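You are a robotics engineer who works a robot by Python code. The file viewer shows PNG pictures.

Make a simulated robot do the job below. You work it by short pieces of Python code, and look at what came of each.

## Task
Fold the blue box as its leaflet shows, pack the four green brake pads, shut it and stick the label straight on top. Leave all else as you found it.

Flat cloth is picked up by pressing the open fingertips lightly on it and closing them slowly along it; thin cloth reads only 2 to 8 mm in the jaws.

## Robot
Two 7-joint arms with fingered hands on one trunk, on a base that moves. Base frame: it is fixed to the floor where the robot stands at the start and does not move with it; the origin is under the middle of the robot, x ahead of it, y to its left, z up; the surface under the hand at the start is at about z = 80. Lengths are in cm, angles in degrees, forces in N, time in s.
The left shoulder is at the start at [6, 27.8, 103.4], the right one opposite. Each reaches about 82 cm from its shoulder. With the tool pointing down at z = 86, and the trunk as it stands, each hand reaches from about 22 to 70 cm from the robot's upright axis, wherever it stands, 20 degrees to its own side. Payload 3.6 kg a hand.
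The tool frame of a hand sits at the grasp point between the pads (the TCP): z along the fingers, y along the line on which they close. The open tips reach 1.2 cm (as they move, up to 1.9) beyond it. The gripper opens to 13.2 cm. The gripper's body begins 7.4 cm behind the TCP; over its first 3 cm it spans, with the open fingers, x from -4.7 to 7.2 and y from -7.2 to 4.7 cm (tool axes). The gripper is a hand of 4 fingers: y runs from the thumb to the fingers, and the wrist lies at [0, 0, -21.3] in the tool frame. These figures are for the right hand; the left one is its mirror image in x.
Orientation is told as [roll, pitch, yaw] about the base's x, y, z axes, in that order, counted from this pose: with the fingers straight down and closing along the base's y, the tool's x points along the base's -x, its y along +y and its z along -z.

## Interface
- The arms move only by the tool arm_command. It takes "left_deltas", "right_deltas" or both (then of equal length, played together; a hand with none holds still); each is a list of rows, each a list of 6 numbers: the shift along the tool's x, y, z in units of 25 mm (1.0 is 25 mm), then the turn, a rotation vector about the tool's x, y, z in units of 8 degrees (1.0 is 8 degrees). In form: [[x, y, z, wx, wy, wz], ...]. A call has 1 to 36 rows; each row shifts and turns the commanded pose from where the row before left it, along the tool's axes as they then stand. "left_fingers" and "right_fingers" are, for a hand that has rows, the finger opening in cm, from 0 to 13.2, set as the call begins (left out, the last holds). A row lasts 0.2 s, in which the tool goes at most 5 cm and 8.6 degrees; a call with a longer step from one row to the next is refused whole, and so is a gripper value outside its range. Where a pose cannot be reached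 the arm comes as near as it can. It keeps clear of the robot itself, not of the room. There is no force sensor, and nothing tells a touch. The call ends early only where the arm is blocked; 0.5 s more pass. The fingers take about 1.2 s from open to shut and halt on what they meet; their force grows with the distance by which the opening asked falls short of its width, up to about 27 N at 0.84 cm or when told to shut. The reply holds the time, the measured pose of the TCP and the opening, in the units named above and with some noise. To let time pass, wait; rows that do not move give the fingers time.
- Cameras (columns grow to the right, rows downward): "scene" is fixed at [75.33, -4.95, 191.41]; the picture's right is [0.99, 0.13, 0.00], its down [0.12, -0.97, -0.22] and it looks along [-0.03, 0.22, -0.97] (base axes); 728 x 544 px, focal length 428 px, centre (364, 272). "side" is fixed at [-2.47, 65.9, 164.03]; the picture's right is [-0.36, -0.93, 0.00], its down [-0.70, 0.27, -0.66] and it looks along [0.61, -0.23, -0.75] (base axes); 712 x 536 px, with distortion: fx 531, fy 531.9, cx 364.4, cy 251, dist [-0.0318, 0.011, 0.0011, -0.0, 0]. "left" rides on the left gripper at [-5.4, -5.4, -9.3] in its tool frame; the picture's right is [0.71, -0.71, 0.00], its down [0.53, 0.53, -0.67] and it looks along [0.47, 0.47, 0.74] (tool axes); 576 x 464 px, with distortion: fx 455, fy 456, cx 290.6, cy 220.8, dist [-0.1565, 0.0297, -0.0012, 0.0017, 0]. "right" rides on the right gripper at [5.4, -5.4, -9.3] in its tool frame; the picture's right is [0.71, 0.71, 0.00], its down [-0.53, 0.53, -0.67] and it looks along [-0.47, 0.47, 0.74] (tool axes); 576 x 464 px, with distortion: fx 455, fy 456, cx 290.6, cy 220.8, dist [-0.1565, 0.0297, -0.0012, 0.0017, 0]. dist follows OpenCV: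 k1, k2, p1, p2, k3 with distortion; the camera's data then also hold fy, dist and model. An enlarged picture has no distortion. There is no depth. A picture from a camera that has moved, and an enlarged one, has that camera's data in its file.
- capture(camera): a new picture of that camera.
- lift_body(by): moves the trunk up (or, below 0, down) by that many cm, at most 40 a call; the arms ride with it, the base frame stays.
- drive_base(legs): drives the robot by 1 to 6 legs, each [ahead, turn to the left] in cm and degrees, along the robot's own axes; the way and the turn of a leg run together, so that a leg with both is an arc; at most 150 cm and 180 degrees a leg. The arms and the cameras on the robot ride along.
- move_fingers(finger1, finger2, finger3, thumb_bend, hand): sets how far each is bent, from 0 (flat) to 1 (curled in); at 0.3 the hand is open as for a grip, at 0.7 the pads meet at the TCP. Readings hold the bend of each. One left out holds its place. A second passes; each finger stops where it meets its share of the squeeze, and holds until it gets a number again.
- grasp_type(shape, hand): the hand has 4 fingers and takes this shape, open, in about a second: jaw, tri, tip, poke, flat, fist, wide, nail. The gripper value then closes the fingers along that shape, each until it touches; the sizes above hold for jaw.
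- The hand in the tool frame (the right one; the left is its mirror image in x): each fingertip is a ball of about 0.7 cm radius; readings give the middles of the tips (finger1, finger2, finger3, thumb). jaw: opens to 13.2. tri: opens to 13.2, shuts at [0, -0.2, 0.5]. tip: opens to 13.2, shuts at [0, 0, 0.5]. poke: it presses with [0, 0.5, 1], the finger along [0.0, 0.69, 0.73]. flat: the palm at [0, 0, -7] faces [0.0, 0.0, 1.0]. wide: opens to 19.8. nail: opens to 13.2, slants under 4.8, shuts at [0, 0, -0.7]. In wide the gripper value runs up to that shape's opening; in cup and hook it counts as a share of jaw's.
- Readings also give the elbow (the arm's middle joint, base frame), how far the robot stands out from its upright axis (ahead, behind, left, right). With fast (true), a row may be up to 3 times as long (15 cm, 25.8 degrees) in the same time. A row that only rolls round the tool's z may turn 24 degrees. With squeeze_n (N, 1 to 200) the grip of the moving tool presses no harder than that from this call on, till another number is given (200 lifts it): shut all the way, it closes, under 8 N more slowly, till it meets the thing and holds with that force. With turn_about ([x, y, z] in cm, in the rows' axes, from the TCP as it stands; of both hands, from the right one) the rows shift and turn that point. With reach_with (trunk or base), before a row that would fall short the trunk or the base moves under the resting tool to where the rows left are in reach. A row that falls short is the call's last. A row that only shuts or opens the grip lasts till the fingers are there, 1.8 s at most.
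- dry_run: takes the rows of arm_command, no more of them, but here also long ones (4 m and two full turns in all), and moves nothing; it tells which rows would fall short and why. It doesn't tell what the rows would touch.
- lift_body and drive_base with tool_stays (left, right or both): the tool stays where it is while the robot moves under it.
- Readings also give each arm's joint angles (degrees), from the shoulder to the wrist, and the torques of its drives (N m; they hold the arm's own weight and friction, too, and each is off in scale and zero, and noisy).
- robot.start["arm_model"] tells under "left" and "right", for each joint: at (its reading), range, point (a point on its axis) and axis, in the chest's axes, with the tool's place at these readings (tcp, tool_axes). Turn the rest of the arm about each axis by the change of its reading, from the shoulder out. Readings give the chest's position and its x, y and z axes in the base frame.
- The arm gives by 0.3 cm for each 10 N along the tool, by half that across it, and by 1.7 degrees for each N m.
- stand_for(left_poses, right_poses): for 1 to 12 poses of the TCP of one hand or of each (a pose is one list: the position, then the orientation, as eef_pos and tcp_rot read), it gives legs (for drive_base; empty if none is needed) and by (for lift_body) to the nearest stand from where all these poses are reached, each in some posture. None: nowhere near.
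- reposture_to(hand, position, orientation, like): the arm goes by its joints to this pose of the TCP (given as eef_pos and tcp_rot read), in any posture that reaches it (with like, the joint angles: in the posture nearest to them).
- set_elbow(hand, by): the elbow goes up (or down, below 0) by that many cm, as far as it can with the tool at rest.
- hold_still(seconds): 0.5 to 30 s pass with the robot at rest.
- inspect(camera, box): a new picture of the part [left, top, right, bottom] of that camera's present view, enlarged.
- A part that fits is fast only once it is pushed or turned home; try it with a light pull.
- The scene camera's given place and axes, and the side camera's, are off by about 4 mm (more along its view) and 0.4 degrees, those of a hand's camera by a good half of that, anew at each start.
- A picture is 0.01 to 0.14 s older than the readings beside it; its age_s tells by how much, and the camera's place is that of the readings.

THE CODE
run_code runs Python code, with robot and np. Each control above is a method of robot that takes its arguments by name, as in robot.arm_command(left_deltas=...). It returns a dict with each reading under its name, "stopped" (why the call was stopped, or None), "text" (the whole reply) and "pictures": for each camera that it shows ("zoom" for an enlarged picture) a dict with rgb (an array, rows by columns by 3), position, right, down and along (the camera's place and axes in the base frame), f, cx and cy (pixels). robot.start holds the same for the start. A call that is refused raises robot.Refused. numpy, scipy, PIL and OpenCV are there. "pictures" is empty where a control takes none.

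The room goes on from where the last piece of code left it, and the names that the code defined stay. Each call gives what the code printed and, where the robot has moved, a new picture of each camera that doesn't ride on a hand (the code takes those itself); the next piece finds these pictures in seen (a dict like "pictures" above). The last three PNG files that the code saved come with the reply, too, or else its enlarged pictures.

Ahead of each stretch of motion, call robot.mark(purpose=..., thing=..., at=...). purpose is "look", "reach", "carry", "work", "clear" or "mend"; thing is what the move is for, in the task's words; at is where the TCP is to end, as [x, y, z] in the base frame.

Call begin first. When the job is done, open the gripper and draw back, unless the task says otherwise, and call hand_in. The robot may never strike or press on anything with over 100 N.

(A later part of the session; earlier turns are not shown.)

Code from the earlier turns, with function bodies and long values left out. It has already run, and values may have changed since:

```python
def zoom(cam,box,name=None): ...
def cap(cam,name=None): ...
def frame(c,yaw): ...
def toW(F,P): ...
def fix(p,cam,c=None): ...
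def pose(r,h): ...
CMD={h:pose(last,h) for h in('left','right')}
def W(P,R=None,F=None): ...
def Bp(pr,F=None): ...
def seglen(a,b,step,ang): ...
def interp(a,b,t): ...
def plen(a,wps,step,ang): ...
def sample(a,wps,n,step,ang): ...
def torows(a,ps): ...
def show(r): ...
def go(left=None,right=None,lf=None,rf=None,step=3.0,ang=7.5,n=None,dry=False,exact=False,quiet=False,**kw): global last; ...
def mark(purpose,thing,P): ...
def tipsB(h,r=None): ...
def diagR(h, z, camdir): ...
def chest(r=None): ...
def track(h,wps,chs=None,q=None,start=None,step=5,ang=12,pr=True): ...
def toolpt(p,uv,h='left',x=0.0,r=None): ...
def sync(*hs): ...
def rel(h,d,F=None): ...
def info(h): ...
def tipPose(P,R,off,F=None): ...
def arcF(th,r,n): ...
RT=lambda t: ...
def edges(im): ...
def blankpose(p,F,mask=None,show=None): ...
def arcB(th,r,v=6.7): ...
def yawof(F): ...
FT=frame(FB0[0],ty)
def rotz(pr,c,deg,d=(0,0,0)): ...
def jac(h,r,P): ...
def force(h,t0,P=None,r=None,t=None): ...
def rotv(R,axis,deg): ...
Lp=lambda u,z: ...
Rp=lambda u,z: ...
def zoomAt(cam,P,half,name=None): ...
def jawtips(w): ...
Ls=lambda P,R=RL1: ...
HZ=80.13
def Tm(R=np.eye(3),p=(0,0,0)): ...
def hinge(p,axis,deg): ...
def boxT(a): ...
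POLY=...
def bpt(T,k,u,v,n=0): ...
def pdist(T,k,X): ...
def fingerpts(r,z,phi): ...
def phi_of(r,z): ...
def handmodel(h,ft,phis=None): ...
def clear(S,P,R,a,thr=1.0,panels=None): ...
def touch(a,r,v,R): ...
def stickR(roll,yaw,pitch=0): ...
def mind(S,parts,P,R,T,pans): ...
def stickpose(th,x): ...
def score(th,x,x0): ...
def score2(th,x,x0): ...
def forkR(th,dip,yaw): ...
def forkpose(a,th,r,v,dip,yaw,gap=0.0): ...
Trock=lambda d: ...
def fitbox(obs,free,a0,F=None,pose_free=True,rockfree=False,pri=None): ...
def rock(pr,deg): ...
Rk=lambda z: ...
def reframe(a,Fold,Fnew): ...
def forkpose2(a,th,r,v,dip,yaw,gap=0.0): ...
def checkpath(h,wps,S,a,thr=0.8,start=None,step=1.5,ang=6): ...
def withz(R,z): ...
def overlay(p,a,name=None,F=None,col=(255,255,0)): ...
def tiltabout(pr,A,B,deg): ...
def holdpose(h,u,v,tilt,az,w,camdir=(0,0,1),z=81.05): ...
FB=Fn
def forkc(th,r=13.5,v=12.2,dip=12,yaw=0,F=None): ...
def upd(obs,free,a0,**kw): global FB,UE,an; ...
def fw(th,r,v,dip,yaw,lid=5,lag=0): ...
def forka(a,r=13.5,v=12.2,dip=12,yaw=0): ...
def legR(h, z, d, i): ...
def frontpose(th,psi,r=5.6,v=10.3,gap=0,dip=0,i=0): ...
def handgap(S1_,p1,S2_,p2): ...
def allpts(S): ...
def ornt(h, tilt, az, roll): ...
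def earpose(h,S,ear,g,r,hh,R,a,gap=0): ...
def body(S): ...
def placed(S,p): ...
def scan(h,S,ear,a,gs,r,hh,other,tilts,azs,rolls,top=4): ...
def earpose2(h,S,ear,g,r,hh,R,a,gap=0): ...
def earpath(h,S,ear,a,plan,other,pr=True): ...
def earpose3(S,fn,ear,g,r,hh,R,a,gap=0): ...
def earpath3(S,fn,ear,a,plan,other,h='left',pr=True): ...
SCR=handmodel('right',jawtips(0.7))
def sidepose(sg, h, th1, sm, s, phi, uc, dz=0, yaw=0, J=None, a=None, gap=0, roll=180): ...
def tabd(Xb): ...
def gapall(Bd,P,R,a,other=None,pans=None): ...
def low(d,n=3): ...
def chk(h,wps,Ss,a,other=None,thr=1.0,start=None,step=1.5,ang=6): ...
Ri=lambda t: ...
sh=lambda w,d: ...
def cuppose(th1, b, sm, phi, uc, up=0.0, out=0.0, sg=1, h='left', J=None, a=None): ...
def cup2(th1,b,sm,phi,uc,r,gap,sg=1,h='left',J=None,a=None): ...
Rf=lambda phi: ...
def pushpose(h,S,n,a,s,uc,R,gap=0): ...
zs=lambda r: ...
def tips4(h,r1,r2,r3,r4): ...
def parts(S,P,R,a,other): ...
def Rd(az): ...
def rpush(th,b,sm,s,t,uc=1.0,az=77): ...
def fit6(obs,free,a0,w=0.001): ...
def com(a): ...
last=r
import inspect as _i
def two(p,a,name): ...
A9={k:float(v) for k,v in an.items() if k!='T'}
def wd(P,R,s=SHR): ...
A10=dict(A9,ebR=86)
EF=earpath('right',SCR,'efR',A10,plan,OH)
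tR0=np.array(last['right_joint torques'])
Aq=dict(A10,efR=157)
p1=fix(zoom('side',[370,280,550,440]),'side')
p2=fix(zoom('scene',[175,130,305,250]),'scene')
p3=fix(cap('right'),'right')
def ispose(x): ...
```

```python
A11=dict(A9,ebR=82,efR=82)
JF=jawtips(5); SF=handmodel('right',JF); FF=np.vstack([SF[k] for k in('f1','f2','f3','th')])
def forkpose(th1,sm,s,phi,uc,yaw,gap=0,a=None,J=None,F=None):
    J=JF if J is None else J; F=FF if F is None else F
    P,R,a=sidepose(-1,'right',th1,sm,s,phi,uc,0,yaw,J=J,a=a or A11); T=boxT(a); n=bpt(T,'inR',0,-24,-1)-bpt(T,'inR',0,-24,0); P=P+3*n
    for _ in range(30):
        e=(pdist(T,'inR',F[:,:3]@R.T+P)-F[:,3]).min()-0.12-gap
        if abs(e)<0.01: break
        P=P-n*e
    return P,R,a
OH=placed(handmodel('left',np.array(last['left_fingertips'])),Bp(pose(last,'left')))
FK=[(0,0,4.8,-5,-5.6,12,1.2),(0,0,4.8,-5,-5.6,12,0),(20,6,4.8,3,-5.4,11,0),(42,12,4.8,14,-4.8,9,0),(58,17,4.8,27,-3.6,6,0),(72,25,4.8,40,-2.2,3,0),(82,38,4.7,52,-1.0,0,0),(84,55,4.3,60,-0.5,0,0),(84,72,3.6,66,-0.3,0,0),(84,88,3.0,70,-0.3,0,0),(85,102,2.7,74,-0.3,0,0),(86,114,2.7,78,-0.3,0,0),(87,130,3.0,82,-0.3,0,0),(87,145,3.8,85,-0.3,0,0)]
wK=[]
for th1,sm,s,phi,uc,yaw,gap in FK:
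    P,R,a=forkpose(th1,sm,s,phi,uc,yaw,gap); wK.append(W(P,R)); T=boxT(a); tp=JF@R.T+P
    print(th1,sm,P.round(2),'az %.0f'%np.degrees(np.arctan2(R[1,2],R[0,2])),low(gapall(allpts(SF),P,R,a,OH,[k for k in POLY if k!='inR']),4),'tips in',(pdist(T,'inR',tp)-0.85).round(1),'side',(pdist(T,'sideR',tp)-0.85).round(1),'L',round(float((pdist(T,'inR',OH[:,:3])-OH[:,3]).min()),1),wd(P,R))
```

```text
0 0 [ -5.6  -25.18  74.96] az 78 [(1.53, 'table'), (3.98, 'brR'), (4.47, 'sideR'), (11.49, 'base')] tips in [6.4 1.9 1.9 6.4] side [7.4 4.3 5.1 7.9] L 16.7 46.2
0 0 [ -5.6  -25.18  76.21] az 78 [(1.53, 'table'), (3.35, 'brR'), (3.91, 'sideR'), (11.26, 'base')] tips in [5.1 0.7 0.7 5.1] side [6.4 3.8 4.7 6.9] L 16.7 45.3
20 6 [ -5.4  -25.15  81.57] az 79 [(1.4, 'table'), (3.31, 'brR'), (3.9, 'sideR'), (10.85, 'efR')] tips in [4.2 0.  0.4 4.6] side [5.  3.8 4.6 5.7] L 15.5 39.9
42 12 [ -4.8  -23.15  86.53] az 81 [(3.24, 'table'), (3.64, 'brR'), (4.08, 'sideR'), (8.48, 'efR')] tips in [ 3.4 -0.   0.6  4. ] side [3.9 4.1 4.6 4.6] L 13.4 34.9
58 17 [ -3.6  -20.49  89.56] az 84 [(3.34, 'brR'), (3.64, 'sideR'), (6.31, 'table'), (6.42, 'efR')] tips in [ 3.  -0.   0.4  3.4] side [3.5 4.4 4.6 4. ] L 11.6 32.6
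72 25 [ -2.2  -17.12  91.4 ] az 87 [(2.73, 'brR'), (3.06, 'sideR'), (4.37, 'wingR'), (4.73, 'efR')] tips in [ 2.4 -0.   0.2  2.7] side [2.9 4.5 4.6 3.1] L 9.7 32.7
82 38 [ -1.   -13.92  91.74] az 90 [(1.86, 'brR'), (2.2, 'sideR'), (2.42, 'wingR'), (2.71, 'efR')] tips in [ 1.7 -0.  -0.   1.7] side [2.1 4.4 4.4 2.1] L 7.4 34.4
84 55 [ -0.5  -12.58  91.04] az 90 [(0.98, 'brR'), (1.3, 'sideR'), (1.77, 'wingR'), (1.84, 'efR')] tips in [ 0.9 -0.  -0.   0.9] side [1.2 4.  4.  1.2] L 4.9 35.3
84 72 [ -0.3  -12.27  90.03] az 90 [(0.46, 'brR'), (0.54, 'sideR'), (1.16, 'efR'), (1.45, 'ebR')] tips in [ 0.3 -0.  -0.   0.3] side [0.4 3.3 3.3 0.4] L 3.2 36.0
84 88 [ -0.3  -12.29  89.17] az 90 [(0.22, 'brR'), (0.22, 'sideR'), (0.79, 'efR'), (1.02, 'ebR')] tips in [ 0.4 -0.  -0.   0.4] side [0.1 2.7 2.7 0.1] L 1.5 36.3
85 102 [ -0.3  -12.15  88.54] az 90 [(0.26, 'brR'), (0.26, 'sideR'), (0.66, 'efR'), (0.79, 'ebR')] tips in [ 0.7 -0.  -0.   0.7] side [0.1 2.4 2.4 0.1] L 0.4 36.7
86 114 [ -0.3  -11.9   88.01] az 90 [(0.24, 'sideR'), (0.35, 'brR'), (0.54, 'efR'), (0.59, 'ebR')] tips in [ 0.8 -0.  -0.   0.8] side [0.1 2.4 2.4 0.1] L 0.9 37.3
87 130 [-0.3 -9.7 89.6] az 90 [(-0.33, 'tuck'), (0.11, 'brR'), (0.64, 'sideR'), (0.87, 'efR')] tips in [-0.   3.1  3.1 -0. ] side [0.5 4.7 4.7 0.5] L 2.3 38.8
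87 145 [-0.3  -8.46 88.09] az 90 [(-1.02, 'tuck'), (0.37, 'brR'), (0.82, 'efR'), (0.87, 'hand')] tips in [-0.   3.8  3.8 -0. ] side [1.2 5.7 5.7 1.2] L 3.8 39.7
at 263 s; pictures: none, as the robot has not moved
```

```python
JF=jawtips(6); SF=handmodel('right',JF); FF=np.vstack([SF[k] for k in('f1','f2','f3','th')])
def sroll(th1,sm,phi): return 4.15-0.72*np.radians(th1+sm-(phi+5))
FK=[(0,0,-5,-5.8,12,1.2),(0,0,-5,-5.8,12,0),(20,5,3,-5.6,11,0),(42,11,14,-5.0,9,0),(58,16,27,-3.8,6,0),(72,23,40,-2.4,3,0),(82,35,51,-1.2,0,0),(84,52,59,-0.7,0,0),(84,70,65,-0.6,0,0),(84,88,70,-0.6,0,0),(85,102,73,-0.6,0,0),(85,114,75,-0.6,0,0)]
wK=[]; aK=[]
def rep(P,R,a,tag):
    T=boxT(a); tp=JF@R.T+P
    print(tag,P.round(2),low(gapall(allpts(SF),P,R,a,OH,[k for k in POLY if k!='inR']),4),'in',(pdist(T,'inR',tp)-0.85).round(1),'side',(pdist(T,'sideR',tp)-0.85).round(1),'z',tp[:,2].round(1),wd(P,R))
for th1,sm,phi,uc,yaw,gap in FK:
    s=sroll(th1,sm,phi); P,R,a=forkpose(th1,sm,s,phi,uc,yaw,gap); wK.append(W(P,R)); aK.append(a); rep(P,R,a,(th1,sm,round(s,1)))
def straddle(th1,z,phi,uc,J,a=None):
    a=dict(a or A11,sideR=th1,efR=89,ebR=89); R=ornt('right',90-phi,90,180); Wd=J@R.T; tr=Wd[np.argsort(Wd[:,1])[:2]].mean(0)
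    T=boxT(a); r=(z-HZ)/np.sin(np.radians(th1)); c=bpt(T,'sideR',uc,-(12.42+r),-0.85); P=c-tr; P[0]=uc
    for sm in np.arange(90,181,1.0):
        a['inR']=sm; ld=(Wd+P)[np.argsort(Wd[:,1])[2:]]; Ti=np.linalg.inv(boxT(a)['inR']); n=(ld@Ti[:3,:3].T+Ti[:3,3])[:,2]-HZ
        if n.max()<-0.85: break
    return P,R,a
for th1,z in ((86,85.6),(87,84.6),(87,83.5)):
    P,R,a=straddle(th1,z,78,-0.6,JF); wK.append(W(P,R)); aK.append(a); rep(P,R,a,(th1,a['inR']))
RX=[EF[4],sh(EF[3],(0,-0.8,0.2)),W((-4,-20,86),ornt('right',38,86,180)),W((-7.5,-28,85),ornt('right',60,82,180))]
RY=[W((-8.5,-32.5,79.5),ornt('right',82,78,180)),sh(wK[0],(-1.2,-4.0,-0.2)),wK[0]]
chk('right',RX[2:],[SCR],A11,OH,thr=1.2,start=RX[1]); chk('right',RY,[SF,SCR],A11,OH,thr=1.2,start=RX[-1])
track('right',RX+RY+wK[1:]);
```

```text
(0, 0, np.float64(4.2)) [ -5.8  -24.42  74.6 ] [(1.52, 'table'), (3.39, 'brR'), (3.82, 'sideR'), (10.72, 'base')] in [7.1 2.  1.9 7.1] side [7.7 3.7 4.6 8.2] z [72.1 77.2 77.2 72.1] 46.1
(0, 0, np.float64(4.2)) [ -5.8  -24.42  75.84] [(1.52, 'table'), (2.67, 'brR'), (3.17, 'sideR'), (10.47, 'base')] in [5.9 0.8 0.7 5.9] side [6.6 3.  4.  7.1] z [73.3 78.5 78.5 73.3] 45.1
(20, 5, np.float64(3.9)) [ -5.6  -24.3   80.83] [(1.39, 'table'), (2.33, 'brR'), (2.9, 'sideR'), (10.0, 'efR')] in [ 4.8 -0.   0.3  5.2] side [5.  2.8 3.8 5.7] z [78.2 83.4 83.4 78.2] 39.9
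(42, 11, np.float64(3.7)) [ -5.   -22.65  85.21] [(1.93, 'table'), (2.53, 'brR'), (3.12, 'sideR'), (7.84, 'efR')] in [ 4.  -0.   0.6  4.7] side [4.1 3.  3.7 4.8] z [82.6 87.6 87.6 82.6] 35.1
(58, 16, np.float64(3.6)) [ -3.8  -20.43  88.04] [(2.76, 'brR'), (3.35, 'sideR'), (4.78, 'table'), (5.7, 'efR')] in [ 3.5 -0.   0.5  4.1] side [3.6 3.2 3.5 4.1] z [85.5 90.1 90.1 85.5] 32.9
(72, 23, np.float64(3.5)) [ -2.4  -17.66  89.83] [(2.83, 'brR'), (3.22, 'sideR'), (4.06, 'efR'), (4.65, 'wingR')] in [ 3.  -0.   0.3  3.3] side [3.1 3.3 3.3 3.4] z [87.5 91.5 91.5 87.5] 32.7
(82, 35, np.float64(3.4)) [ -1.2  -15.03  90.38] [(2.51, 'brR'), (2.51, 'sideR'), (3.11, 'efR'), (3.12, 'wingR')] in [ 2.4 -0.  -0.   2.4] side [2.4 3.1 3.1 2.4] z [88.4 91.6 91.6 88.4] 34.1
(84, 52, np.float64(3.2)) [ -0.7  -13.83  90.22] [(1.88, 'brR'), (1.88, 'sideR'), (2.17, 'wingR'), (2.4, 'efR')] in [ 1.8 -0.  -0.   1.8] side [1.7 3.  3.  1.7] z [88.5 91.1 91.1 88.5] 34.9
(84, 70, np.float64(3.1)) [ -0.6  -13.13  89.73] [(1.29, 'brR'), (1.29, 'sideR'), (1.82, 'efR'), (2.01, 'ebR')] in [ 1.4 -0.  -0.   1.4] side [1.2 2.8 2.8 1.2] z [88.2 90.4 90.4 88.2] 35.4
(84, 88, np.float64(2.9)) [ -0.6  -12.69  89.04] [(0.9, 'brR'), (0.9, 'sideR'), (1.39, 'efR'), (1.51, 'ebR')] in [ 1.2 -0.  -0.   1.2] side [0.8 2.7 2.7 0.8] z [87.7 89.5 89.5 87.7] 35.9
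(85, 102, np.float64(2.8)) [ -0.6  -12.4   88.39] [(0.85, 'sideR'), (0.89, 'brR'), (1.23, 'ebR'), (1.23, 'efR')] in [ 1.3 -0.  -0.   1.3] side [0.7 2.5 2.5 0.7] z [87.2 88.7 88.7 87.2] 36.3
(85, 114, np.float64(2.7)) [ -0.6  -12.42  87.86] [(0.95, 'sideR'), (1.09, 'brR'), (1.23, 'ebR'), (1.3, 'efR')] in [ 1.6 -0.  -0.   1.6] side [0.8 2.3 2.3 0.8] z [86.7 88.1 88.1 86.7] 36.5
(86, np.float64(125.0)) [ -0.6  -11.21  86.57] [(-0.0, 'sideR'), (0.52, 'ebR'), (0.54, 'efR'), (0.65, 'brR')] in [ 1.7 -0.1 -0.1  1.7] side [-0.1  3.3  3.3 -0.1] z [85.5 86.6 86.6 85.5] 37.2
(87, np.float64(135.0)) [ -0.6  -11.06  85.59] [(-0.0, 'sideR'), (0.37, 'ebR'), (0.39, 'efR'), (1.1, 'brR')] in [ 2.3 -0.1 -0.1  2.3] side [-0.1  3.3  3.3 -0.1] z [84.6 85.6 85.6 84.6] 37.3
(87, np.float64(144.0)) [ -0.6  -11.    84.49] [(-0.0, 'sideR'), (0.32, 'ebR'), (0.33, 'efR'), (1.45, 'tuck')] in [ 2.7 -0.  -0.   2.7] side [-0.1  3.3  3.3 -0.1] z [83.5 84.5 84.5 83.5] 37.4
right worst (1.48, 'efR')
right worst (1.32, 'inR')
right [ -2.66 -11.67  85.14] q [ 54.  50. -44. 124.  78. -86. -49.] err 0.0 elbow [-11. -46.  97.] wrist [ -3. -19. 105.]
right [ -3.3  -15.    85.05] q [ 46.  57. -38. 127.  82. -80. -58.] err 0.0 elbow [-15. -50.  97.] wrist [ -4. -25. 104.]
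right [ -4. -20.  86.] q [ 29.  67. -24. 128.  94. -69. -74.] err 0.0 elbow [-22. -56.  97.] wrist [ -5. -33. 103.]
right [ -7.5 -28.   85. ] q [  -9.   61.    7.  122.  113.  -66. -107.] err 0.0 elbow [-37. -57.  92.] wrist [-10. -46.  96.]
right [ -8.5 -32.5  79.5] q [ -15.   43.   11.  102.  127.  -77. -135.] err 0.0 elbow [-42. -51.  85.] wrist [-13. -53.  82.]
right [ -7.   -28.42  74.4 ] q [  -8.   31.    4.   87.  129.  -83. -147.] err 0.0 elbow [-39. -46.  81.] wrist [-11. -49.  73.]
right [ -5.8  -24.42  74.6 ] q [  -6.   28.    1.   90.  126.  -78. -145.] err 0.0 elbow [-38. -44.  80.] wrist [-10. -45.  73.]
right [ -5.8  -24.42  75.84] q [  -7.   29.    2.   93.  126.  -77. -143.] err 0.0 elbow [-39. -45.  80.] wrist [-10. -45.  74.]
right [ -5.6  -24.3   80.83] q [  -7.   36.    3.  107.  122.  -70. -129.] err 0.0 elbow [-38. -48.  82.] wrist [-10. -45.  82.]
right [ -5.   -22.65  85.21] q [  -3.   45.    2.  118.  114.  -65. -111.] err 0.0 elbow [-35. -52.  85.] wrist [ -8. -43.  90.]
right [ -3.8  -20.43  88.04] q [  9.  54.  -3. 123. 105. -66. -94.] err 0.0 elbow [-29. -54.  89.] wrist [ -6. -39.  98.]
right [ -2.4  -17.66  89.83] q [ 26.  57. -13. 124.  98. -73. -79.] err 0.0 elbow [-22. -53.  92.] wrist [ -3. -34. 104.]
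right [ -1.2  -15.03  90.38] q [ 41.  54. -23. 121.  92. -82. -71.] err 0.0 elbow [-16. -50.  95.] wrist [ -1. -28. 107.]
right [ -0.7  -13.83  90.22] q [ 49.  52. -29. 120.  89. -87. -65.] err 0.0 elbow [-13. -48.  96.] wrist [ -1. -25. 108.]
right [ -0.6  -13.13  89.73] q [ 53.  49. -33. 119.  86. -92. -61.] err 0.0 elbow [-11. -46.  97.] wrist [ -1. -22. 109.]
right [ -0.6  -12.69  89.04] q [ 57.  48. -37. 118.  84. -95. -59.] err 0.0 elbow [-10. -45.  98.] wrist [ -1. -20. 109.]
right [ -0.6  -12.4   88.39] q [ 58.  46. -39. 117.  82. -97. -57.] err 0.0 elbow [-10. -44.  98.] wrist [ -1. -19. 109.]
right [ -0.6  -12.42  87.86] q [ 59.  46. -41. 117.  82. -98. -57.] err 0.0 elbow [ -9. -44.  98.] wrist [ -1. -18. 108.]
right [ -0.6  -11.21  86.57] q [ 61.  43. -44. 115.  79. -99. -55.] err 0.0 elbow [ -9. -42.  98.] wrist [ -1. -16. 107.]
right [ -0.6  -11.06  85.59] q [ 60.  42. -45. 115.  78. -98. -56.] err 0.0 elbow [ -9. -42.  97.] wrist [ -1. -15. 106.]
right [ -0.6  -11.    84.49] q [ 59.  42. -46. 115.  76. -97. -56.] err 0.0 elbow [ -9. -42.  97.] wrist [ -1. -15. 105.]
at 263 s; pictures: none, as the robot has not moved
```

```python
mark('reach','blue box: right side wall',wK[0][0])
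go(right=RX[:3],step=2.6,quiet=True)
if not last.get('stopped'): go(right=RX[3:]+RY,rf=6,step=3.2,squeeze_n=200)
tR0=np.array(last['right_joint torques']); info('right')
p1=fix(zoom('side',[390,260,590,430]),'side'); two(p1,A11,'o1.png')
p2=fix(zoom('scene',[175,170,305,290]),'scene'); two(p2,A11,'o2.png')
p3=fix(cap('right'),'right'); two(p3,A11,'o3.png')
```

```text
left B [ 2.24  0.14 82.35] err [0.19 0.03 1.51] ang 0.3 w 5.03 q [72, 26, -63, 101, -117, 81, 165]
right B [ -5.72 -24.48  74.64] err [ 0.08 -0.05  0.04] ang 0.3 w 5.94 q [-6, 34, -5, 90, 133, -73, -149]
right tips [[-8.15, -23.24, 72.05], [-8.21, -23.68, 77.22], [-3.1, -24.76, 77.3], [-3.07, -24.27, 72.18]] tool [[3.73, 0.0, 0.49], [0.04, 3.64, 0.49], [-3.71, 0.0, 0.48], [-0.02, -3.58, 0.53]] tq [2.22, 6.45, 1.97, 5.85, 0.61, -0.09, -0.04]
at 267 s; pictures: scene, side, o1.png, o2.png, o3.png
```

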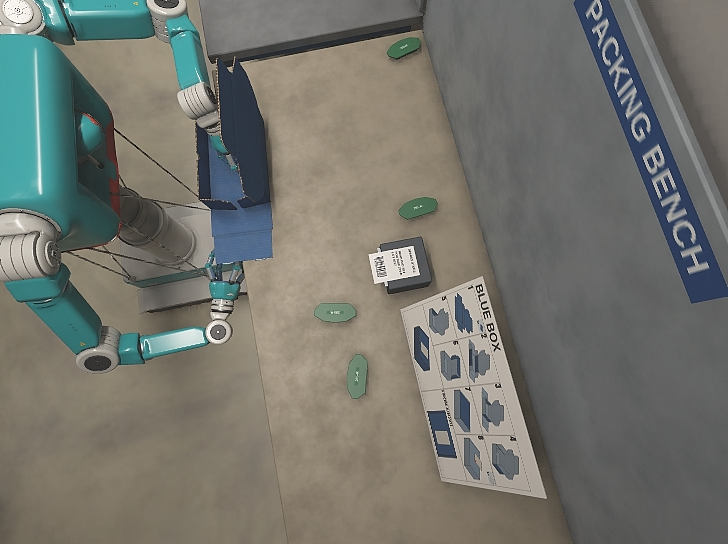

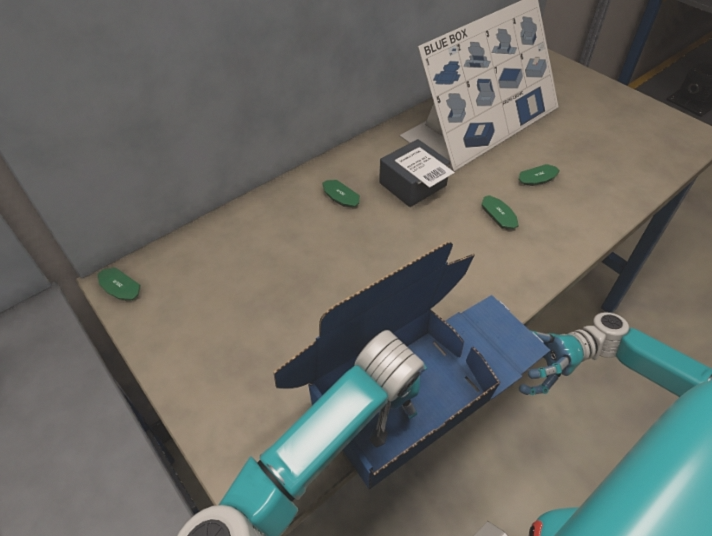

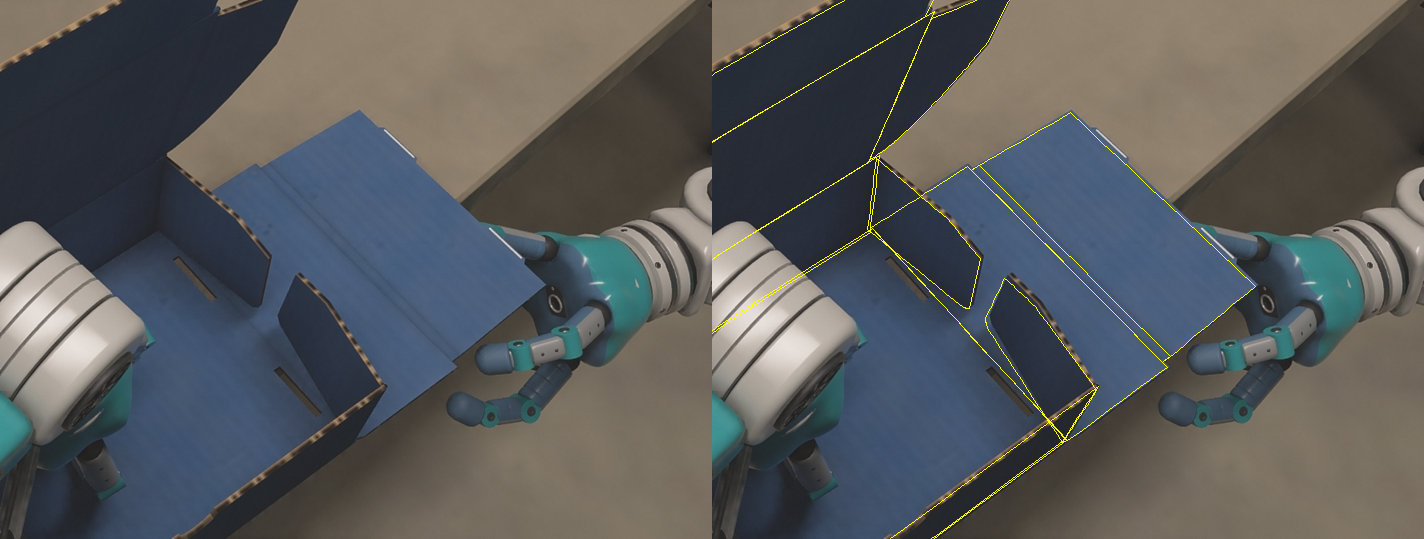

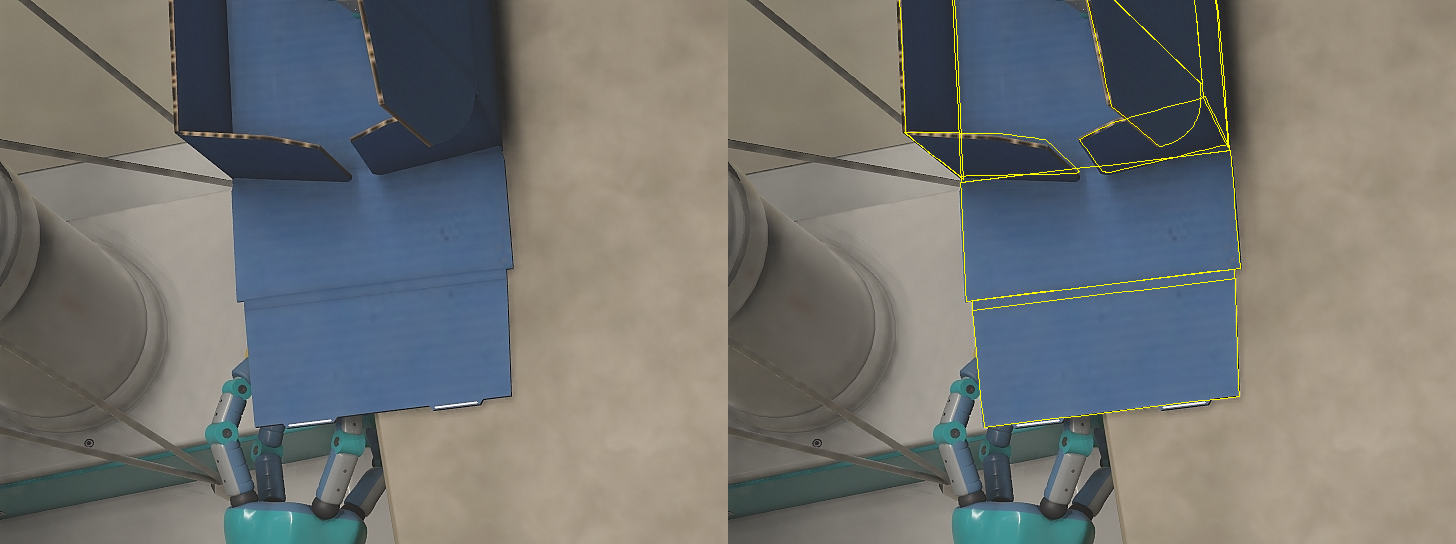

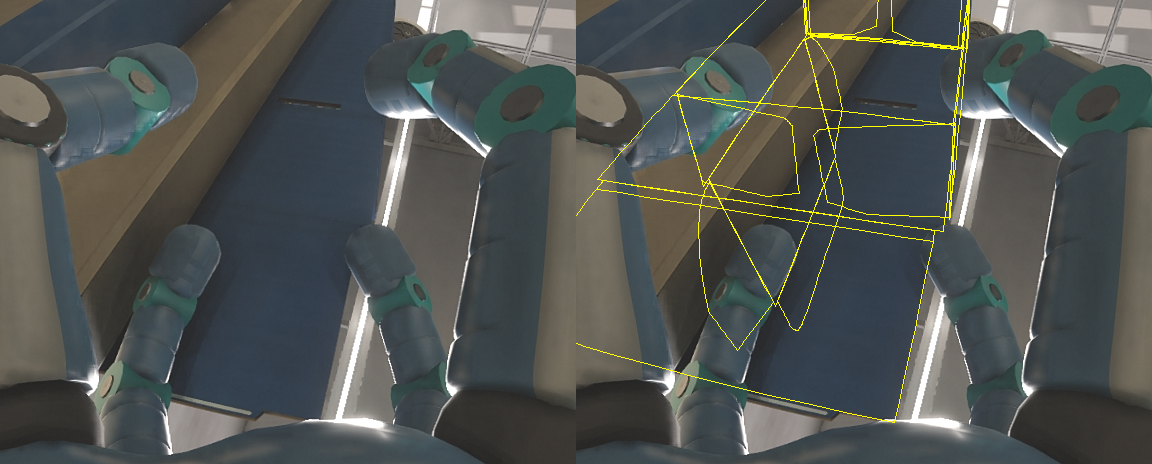

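```python
def forkpose(th1,sm,s,phi,uc,yaw,gap=0,a=None,J=None,F=None,roll=180):
    J=JF if J is None else J; F=FF if F is None else F
    P,R,a=sidepose(-1,'right',th1,sm,s,phi,uc,0,yaw,J=J,a=a or A11,roll=roll); T=boxT(a); n=bpt(T,'inR',0,-24,-1)-bpt(T,'inR',0,-24,0); P=P+3*n
    for _ in range(30):
        e=(pdist(T,'inR',F[:,:3]@R.T+P)-F[:,3]).min()-0.05-gap
        if abs(e)<0.01: break
        P=P-n*e
    return P,R,a
for sg in (1,-1):
  for th1,sm,phi,uc,yaw,dr in [(0,0,-5,-5.7,12,4),(20,5,3,-5.3,11,9),(42,11,14,-4.4,8,8),(58,16,27,-3.2,5,3)]:
    s=sroll(th1,sm,phi); P,R,a=forkpose(th1,sm,s,phi,uc,yaw,0,roll=180+sg*dr); rep(P,R,a,(th1,sm,sg*dr))
```

```text
(0, 0, 4) [ -5.7  -24.4   76.18] [(1.37, 'table'), (2.46, 'brR'), (3.02, 'sideR'), (10.44, 'base')] in [5.4 0.2 0.5 5.7] side [6.1 2.9 4.  6.9] z [73.8 79.  78.6 73.5] 44.9
(20, 5, 9) [ -5.3  -24.54  80.55] [(1.61, 'table'), (2.63, 'brR'), (3.22, 'sideR'), (10.2, 'efR')] in [ 4.7 -0.   1.1  5.8] side [5.  3.1 4.  6.3] z [78.4 83.5 82.7 77.5] 40.3
(42, 11, 8) [ -4.4  -22.89  85.33] [(1.58, 'table'), (3.0, 'brR'), (3.6, 'sideR'), (7.98, 'efR')] in [ 3.8 -0.1  1.1  5. ] side [4.  3.5 3.8 5.1] z [83.1 88.1 87.4 82.4] 35.9
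(58, 16, 3) [ -3.2  -20.43  88.16] [(2.95, 'brR'), (3.55, 'sideR'), (4.78, 'table'), (5.7, 'efR')] in [ 3.4 -0.1  0.5  4.1] side [3.5 3.4 3.5 4.2] z [85.7 90.4 90.1 85.5] 33.7
(0, 0, -4) [ -5.7  -24.45  75.68] [(1.18, 'table'), (2.83, 'brR'), (3.31, 'sideR'), (10.5, 'base')] in [6.2 1.1 0.7 5.8] side [6.9 3.2 4.  7.1] z [73.  78.1 78.5 73.3] 45.3
(20, 5, -9) [ -5.3  -24.24  80.81] [(0.53, 'table'), (2.19, 'brR'), (2.73, 'sideR'), (9.91, 'efR')] in [ 5.1  0.4 -0.   4.8] side [5.3 2.6 3.7 5.4] z [77.8 82.9 83.8 78.6] 40.1
(42, 11, -8) [ -4.4  -22.27  85.3 ] [(2.12, 'brR'), (2.2, 'table'), (2.71, 'sideR'), (7.49, 'efR')] in [ 4.  -0.1 -0.1  4. ] side [4.1 2.6 3.4 4.2] z [82.3 87.3 88.  83. ] 35.7
(58, 16, -3) [ -3.2  -20.22  88.02] [(2.57, 'brR'), (3.16, 'sideR'), (4.43, 'table'), (5.48, 'efR')] in [ 3.5 -0.1  0.2  3.7] side [3.6 3.  3.4 3.8] z [85.4 90.  90.2 85.6] 33.6
at 267 s; pictures: none, as the robot has not moved
```

```python
w1=[]
for th1,sm,phi,uc,yaw,dr in [(0,0,-5,-5.9,12,-4),(20,5,3,-5.7,11,-10),(42,11,14,-4.4,7,-9),(58,16,27,-3.0,4,-4),(72,23,40,-2.0,2,-2),(82,35,51,-1.0,0,0),(84,52,59,-0.7,0,0)]:
    s=sroll(th1,sm,phi); P,R,a=forkpose(th1,sm,s,phi,uc,yaw,0,roll=180+dr); rep(P,R,a,(th1,sm,dr)); w1.append(W(P,R))
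chk('right',w1[:3],[SF],{k:v for k,v in A11.items()}|{'sideR':80},OH,thr=0.7)
mark('work','blue box: right side wall',w1[-1][0])
go(right=w1,step=1.8,ang=6); info('right'); print('F',force('right',tR0))
Aq=a
p1=fix(zoom('side',[390,270,550,410]),'side'); two(p1,Aq,'o1.png')
p2=fix(zoom('scene',[175,140,295,250]),'scene'); two(p2,Aq,'o2.png')
p3=fix(cap('right'),'right'); two(p3,Aq,'o3.png')
```

```text
(0, 0, -4) [ -5.9  -24.45  75.68] [(1.38, 'table'), (2.87, 'brR'), (3.33, 'sideR'), (10.51, 'base')] in [6.2 1.2 0.7 5.8] side [6.9 3.2 4.  7.1] z [73.  78.1 78.5 73.3] 45.2
(20, 5, -10) [ -5.7  -24.25  80.77] [(0.88, 'table'), (2.27, 'brR'), (2.76, 'sideR'), (9.98, 'efR')] in [ 5.2  0.6 -0.   4.8] side [5.4 2.6 3.7 5.4] z [77.7 82.9 83.8 78.6] 39.8
(42, 11, -9) [ -4.4  -22.31  85.27] [(2.16, 'brR'), (2.24, 'table'), (2.75, 'sideR'), (7.49, 'efR')] in [ 4.1  0.1 -0.1  4. ] side [4.2 2.6 3.4 4.2] z [82.3 87.3 88.  83.1] 36.0
(58, 16, -4) [ -3.   -20.15  88.02] [(2.53, 'brR'), (3.12, 'sideR'), (4.09, 'table'), (5.43, 'efR')] in [ 3.5 -0.1  0.   3.6] side [3.6 3.  3.4 3.7] z [85.3 89.9 90.3 85.6] 34.1
(72, 23, -2) [ -2.   -17.51  89.74] [(2.66, 'brR'), (3.17, 'sideR'), (3.87, 'efR'), (4.36, 'wingR')] in [ 3.  -0.1 -0.   3.1] side [3.  3.1 3.3 3.1] z [87.4 91.3 91.5 87.5] 33.4
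(82, 35, 0) [ -1.   -14.97  90.35] [(2.44, 'brR'), (2.45, 'sideR'), (2.92, 'wingR'), (3.03, 'efR')] in [ 2.3 -0.1 -0.1  2.3] side [2.3 3.1 3.1 2.3] z [88.3 91.6 91.6 88.3] 34.3
(84, 52, 0) [ -0.7  -13.78  90.17] [(1.81, 'brR'), (1.81, 'sideR'), (2.17, 'wingR'), (2.34, 'efR')] in [ 1.8 -0.1 -0.1  1.8] side [1.7 3.  3.  1.7] z [88.4 91.1 91.1 88.4] 34.9
  4 / 8 [ -5.48 -23.93  81.53] [(0.6, 'table'), (8.69, 'sideR')]
  5 / 8 [ -5.12 -23.39  82.78] [(0.16, 'table'), (7.9, 'sideR')]
right worst (0.16, 'table')
left B [ 2.14  0.08 82.59] err [ 0.09 -0.04  1.75] ang 1.1 w 4.07 q [72, 26, -63, 101, -117, 82, 165]
right B [ -0.56 -14.57  89.97] err [ 0.14 -0.79 -0.2 ] ang 0.3 w 6.02 q [53, 60, -37, 120, 93, -78, -66]
right tips [[-3.2, -16.57, 88.18], [-3.31, -11.93, 90.81], [2.12, -11.94, 90.87], [2.02, -16.61, 88.25]] tool [[3.73, 0.0, 0.49], [0.05, 3.85, 0.64], [-3.81, 0.04, 0.61], [0.04, -3.68, 0.43]] tq [14.88, -0.2, 6.88, 4.25, 1.17, 3.29, -0.09]
F [ 3.87  9.27 16.91]
at 270 s; pictures: scene, side, o1.png, o2.png, o3.png
```

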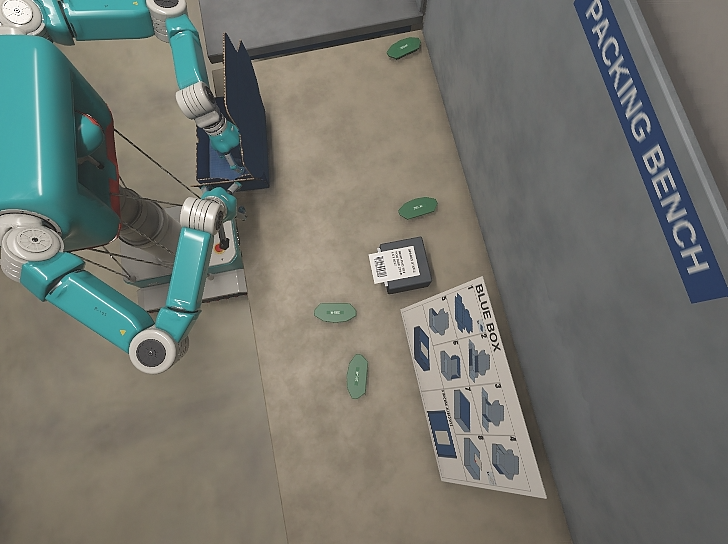

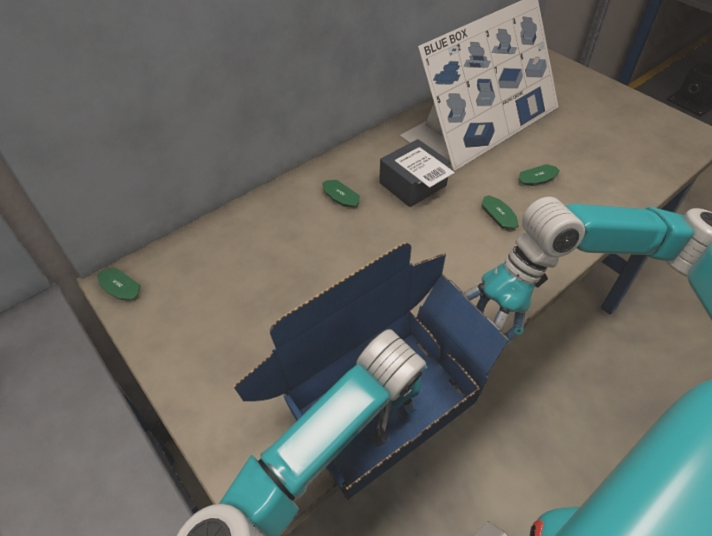

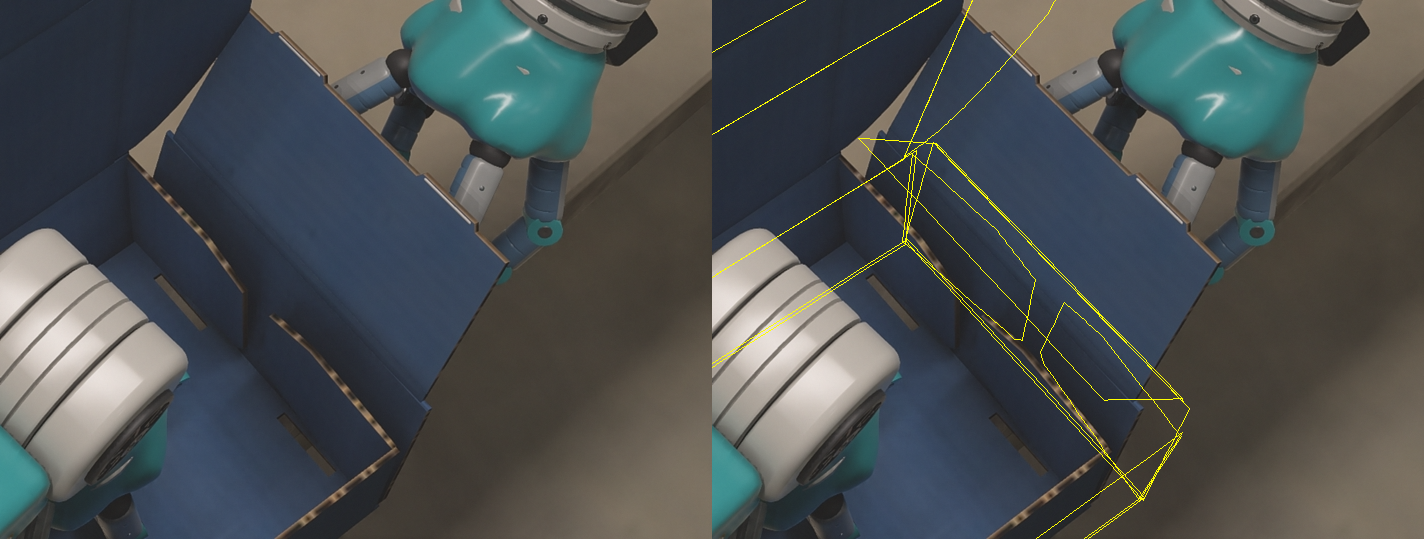

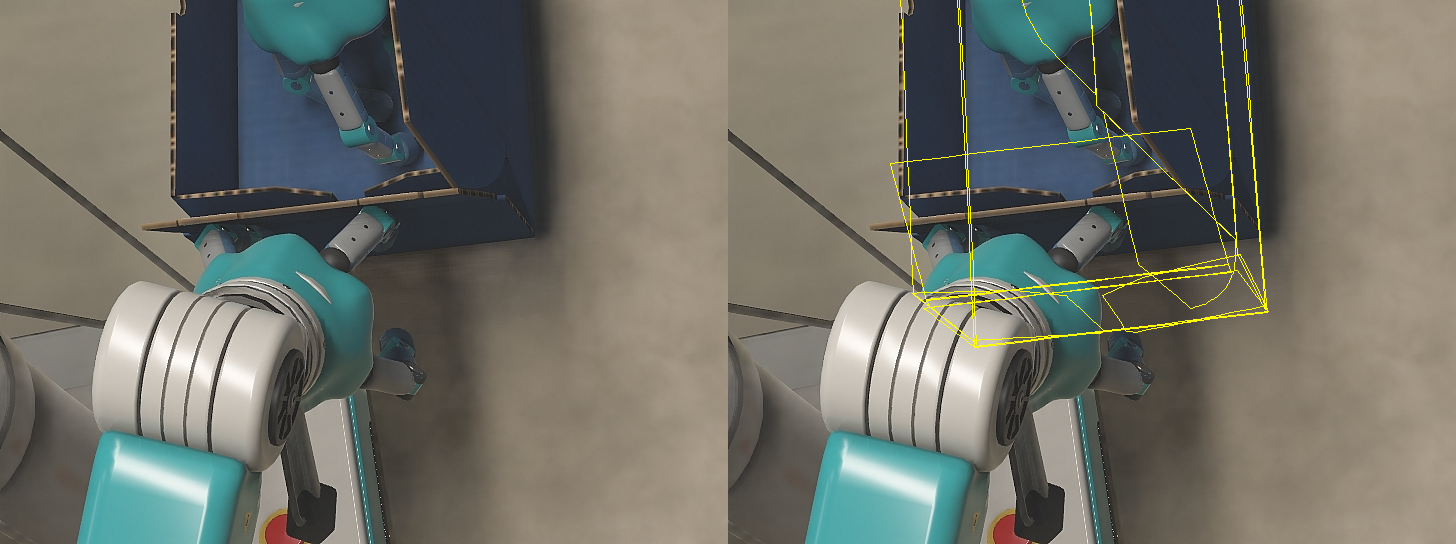

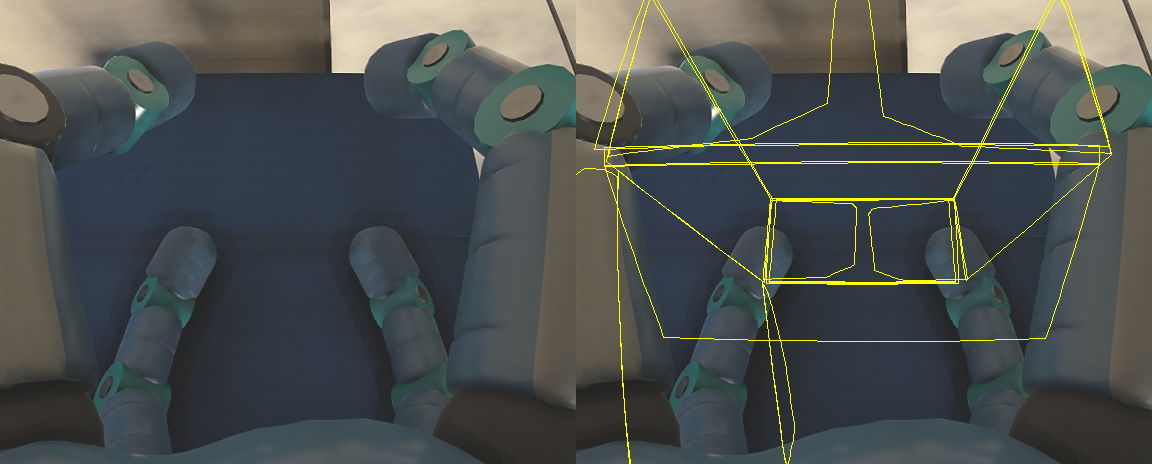

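```python
print(last['text'][:1500])
pa=fix(zoom('side',[215,330,395,500],'a.png'),'side')
pb=fix(zoom('side',[370,260,530,420],'b.png'),'side')
pc=fix(zoom('scene',[185,130,285,210],'c.png'),'scene')
```

```text
time: 270.3
left_eef_pos: [34.28, 46.6, 82.59]
left_tcp_rot: [13.7, 14.7, -169.5]
left_gripper_width: 4.07
left_shape: jaw
left_bend: [0.71, 0.63, 0.59, 0.6]
left_fingertips: [[-1.27, -0.03, -0.2], [-0.09, 2.16, 0.17], [2.53, 0.04, 0.43], [0.05, -1.43, -0.37]]
left_joint angles: [72.3, 25.8, -63.2, 101.3, -117.2, 81.8, 165.4]
left_joint torques: [2.36, 2.37, -5.95, -1.4, 0.71, 0.35, 0.1]
left_elbow: [14.36, 75.79, 99.26]
right_eef_pos: [35.27, 31.74, 89.97]
right_tcp_rot: [23.1, -21.6, 54.6]
right_gripper_width: 6.02
right_shape: jaw
right_bend: [0.52, 0.51, 0.51, 0.52]
right_fingertips: [[3.73, 0.0, 0.49], [0.05, 3.85, 0.64], [-3.81, 0.04, 0.61], [0.04, -3.68, 0.43]]
right_joint angles: [53.0, 59.7, -37.4, 120.4, 93.1, -77.8, -65.8]
right_joint torques: [14.88, -0.2, 6.88, 4.25, 1.17, 3.29, -0.09]
right_elbow: [31.64, -5.96, 99.96]
right joints allow a turn about the tool's z of: [240.0, -100.0]
trunk travel left (down, up): [-34.9, 32.7]
robot x, y, heading: [-8.51, 34.12, 18.5]
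stands out: [49.8, 26.0, 37.7, 58.1]
chest position: [-7.33, 34.38, 107.12]
chest axes: [[0.9462, 0.3177, -0.0619], [-0.3182, 0.948, 0.0016], [0.0591, 0.0182, 0.9981]]
at 270 s; pictures: a.png, b.png, c.png
```

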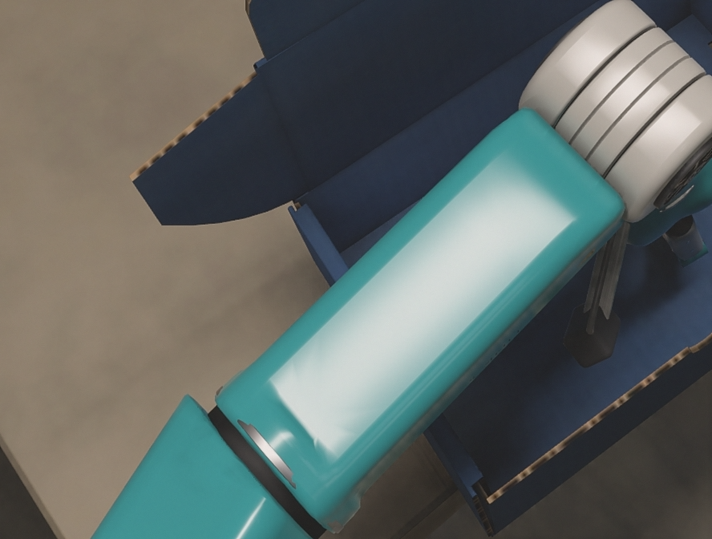

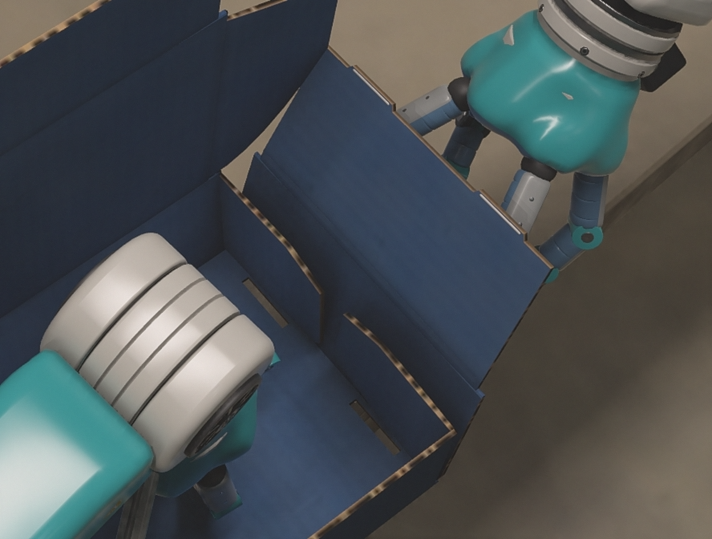

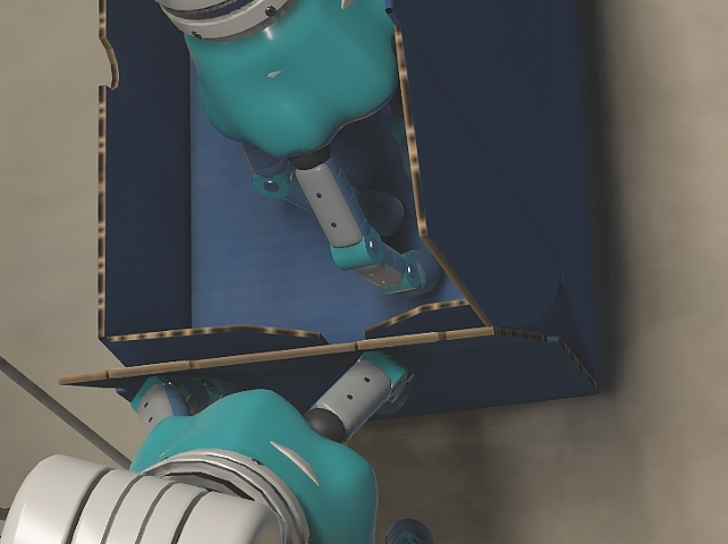

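```python
obs=[(pa,'wingL',28.35,17.9,(133,181)),(pa,'wingL',22.65,17.9,(162,224)),(pa,'front',-15.45,12.2,(489,499)),(pa,'sideL',-8.15,12.42,(491,535)),(pa,'sideL',8.15,19.95,(289,209)),
(pb,'inR',7.48,-27.8,(330,50)),(pb,'inR',-7.48,-27.8,(551,268)),(pb,'sideR',-8.15,-19.95,(481,395)),(pb,'sideR',8.15,-19.95,(256,155)),(pb,'front',-15.45,-12.2,(452,432)),(pb,'back',15.62,-12.2,(221,176)),(pb,'base',4.28,-11.87,(264,302)),(pb,'base',-4.28,-11.87,(374,427)),(pb,'efR',-13.8,-19.8,(345,317)),(pb,'ebR',13.8,-19.8,(321,294)),
(pc,'inR',-7.48,-27.8,(60,380)),(pc,'inR',7.48,-27.8,(493,329)),(pc,'front',-15.45,-12.2,(103,338)),(pc,'sideR',8.15,-12.42,(597,391)),(pc,'wingR',28.35,-17.9,(423,235)),(pc,'efR',-13.8,-19.8,(321,335)),(pc,'ebR',13.8,-19.8,(366,333))]
a6=fit6(obs,['back','lid','front','efR','ebR','sideR','inR','wingR'],dict(A11,sideR=72,inR=18,efR=88,ebR=88))
print(tipsB('left'),tipsB('right'))
```

```text
xyz [0.6  3.61 1.08] rpy [-5.34 -0.15 -0.39] {'back': 88.0, 'lid': 7.7, 'front': 85.0, 'efR': 87.3, 'ebR': 87.6, 'sideR': 74.3, 'inR': -12.8, 'wingR': 2.0} res [0.02 0.03 0.18 0.13 0.09 0.18 0.06 0.08 0.05 0.06 0.12 0.09 0.06 0.06 0.05 0.01 0.08 0.1  0.15 0.03 0.09 0.01]
[[ 0.87  0.23 82.45]
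 [ 1.82 -2.05 82.9 ]
 [ 4.67 -0.23 82.84]
 [ 2.27  1.55 82.62]] [[ -3.2  -16.57  88.18]
 [ -3.31 -11.93  90.81]
 [  2.12 -11.94  90.87]
 [  2.02 -16.61  88.25]]
at 270 s; pictures: none, as the robot has not moved
```

```python
FBold=FB; FB=frame(toW(FB,(0.6,3.6,0)),yawof(FB)-0.4)
A12=dict(A11,back=88,lid=8,front=85,efR=84,ebR=84)
P,R,a=forkpose(46,-2,4.4,45,-1.4,0,0.0,a=A12); OH=placed(handmodel('left',np.array(last['left_fingertips'])),Bp(pose(last,'left')))
rep(P,R,a,'off'); Pc,Rc=Bp(CMD['right']); print(Pc)
Pm,Rm,_=forkpose(64,2,3.9,53,-1.3,0,0.0,a=A12); print(Pm)
mark('mend','blue box: right side wall caught on the wing',toW(FB,P))
go(right=[W(Pm,Rm),W(P,R)],step=1.5); info('left')
pa=fix(zoom('side',[215,330,395,500],'a.png'),'side')
pb=fix(zoom('side',[370,260,530,420],'b.png'),'side')
pc=fix(zoom('scene',[185,140,285,220],'c.png'),'scene')
```

```text
off [ -1.4  -24.76  86.17] [(3.26, 'table'), (3.94, 'brR'), (4.5, 'sideR'), (8.15, 'wingR')] in [6.1 0.9 0.9 6.1] side [7.8 4.4 4.4 7.8] z [84.  87.7 87.7 84. ] 36.2
[ -1.18 -17.39  90.17]
[ -1.3  -21.02  89.36]
left B [ 1.55 -3.73 82.63] err [ 0.08 -0.25  1.79] ang 0.7 w 5.47 q [72, 25, -63, 101, -117, 82, 165]
right B [ -1.19 -24.8   86.09] err [ 0.21 -0.05 -0.08] ang 0.3 w 6.07 q [30, 68, -25, 117, 105, -66, -91]
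left tips [[-1.9, -3.69, 81.29], [1.32, -7.02, 82.81], [4.72, -3.99, 82.98], [2.14, -0.25, 81.23]] tool [[-3.67, 0.05, 0.49], [0.01, 3.25, 0.62], [3.17, -0.03, 0.44], [0.03, -3.75, 0.56]] tq [3.09, 4.22, -5.2, -1.69, 0.32, 0.89, 0.13]
at 272 s; pictures: scene, side, a.png, b.png, c.png
```

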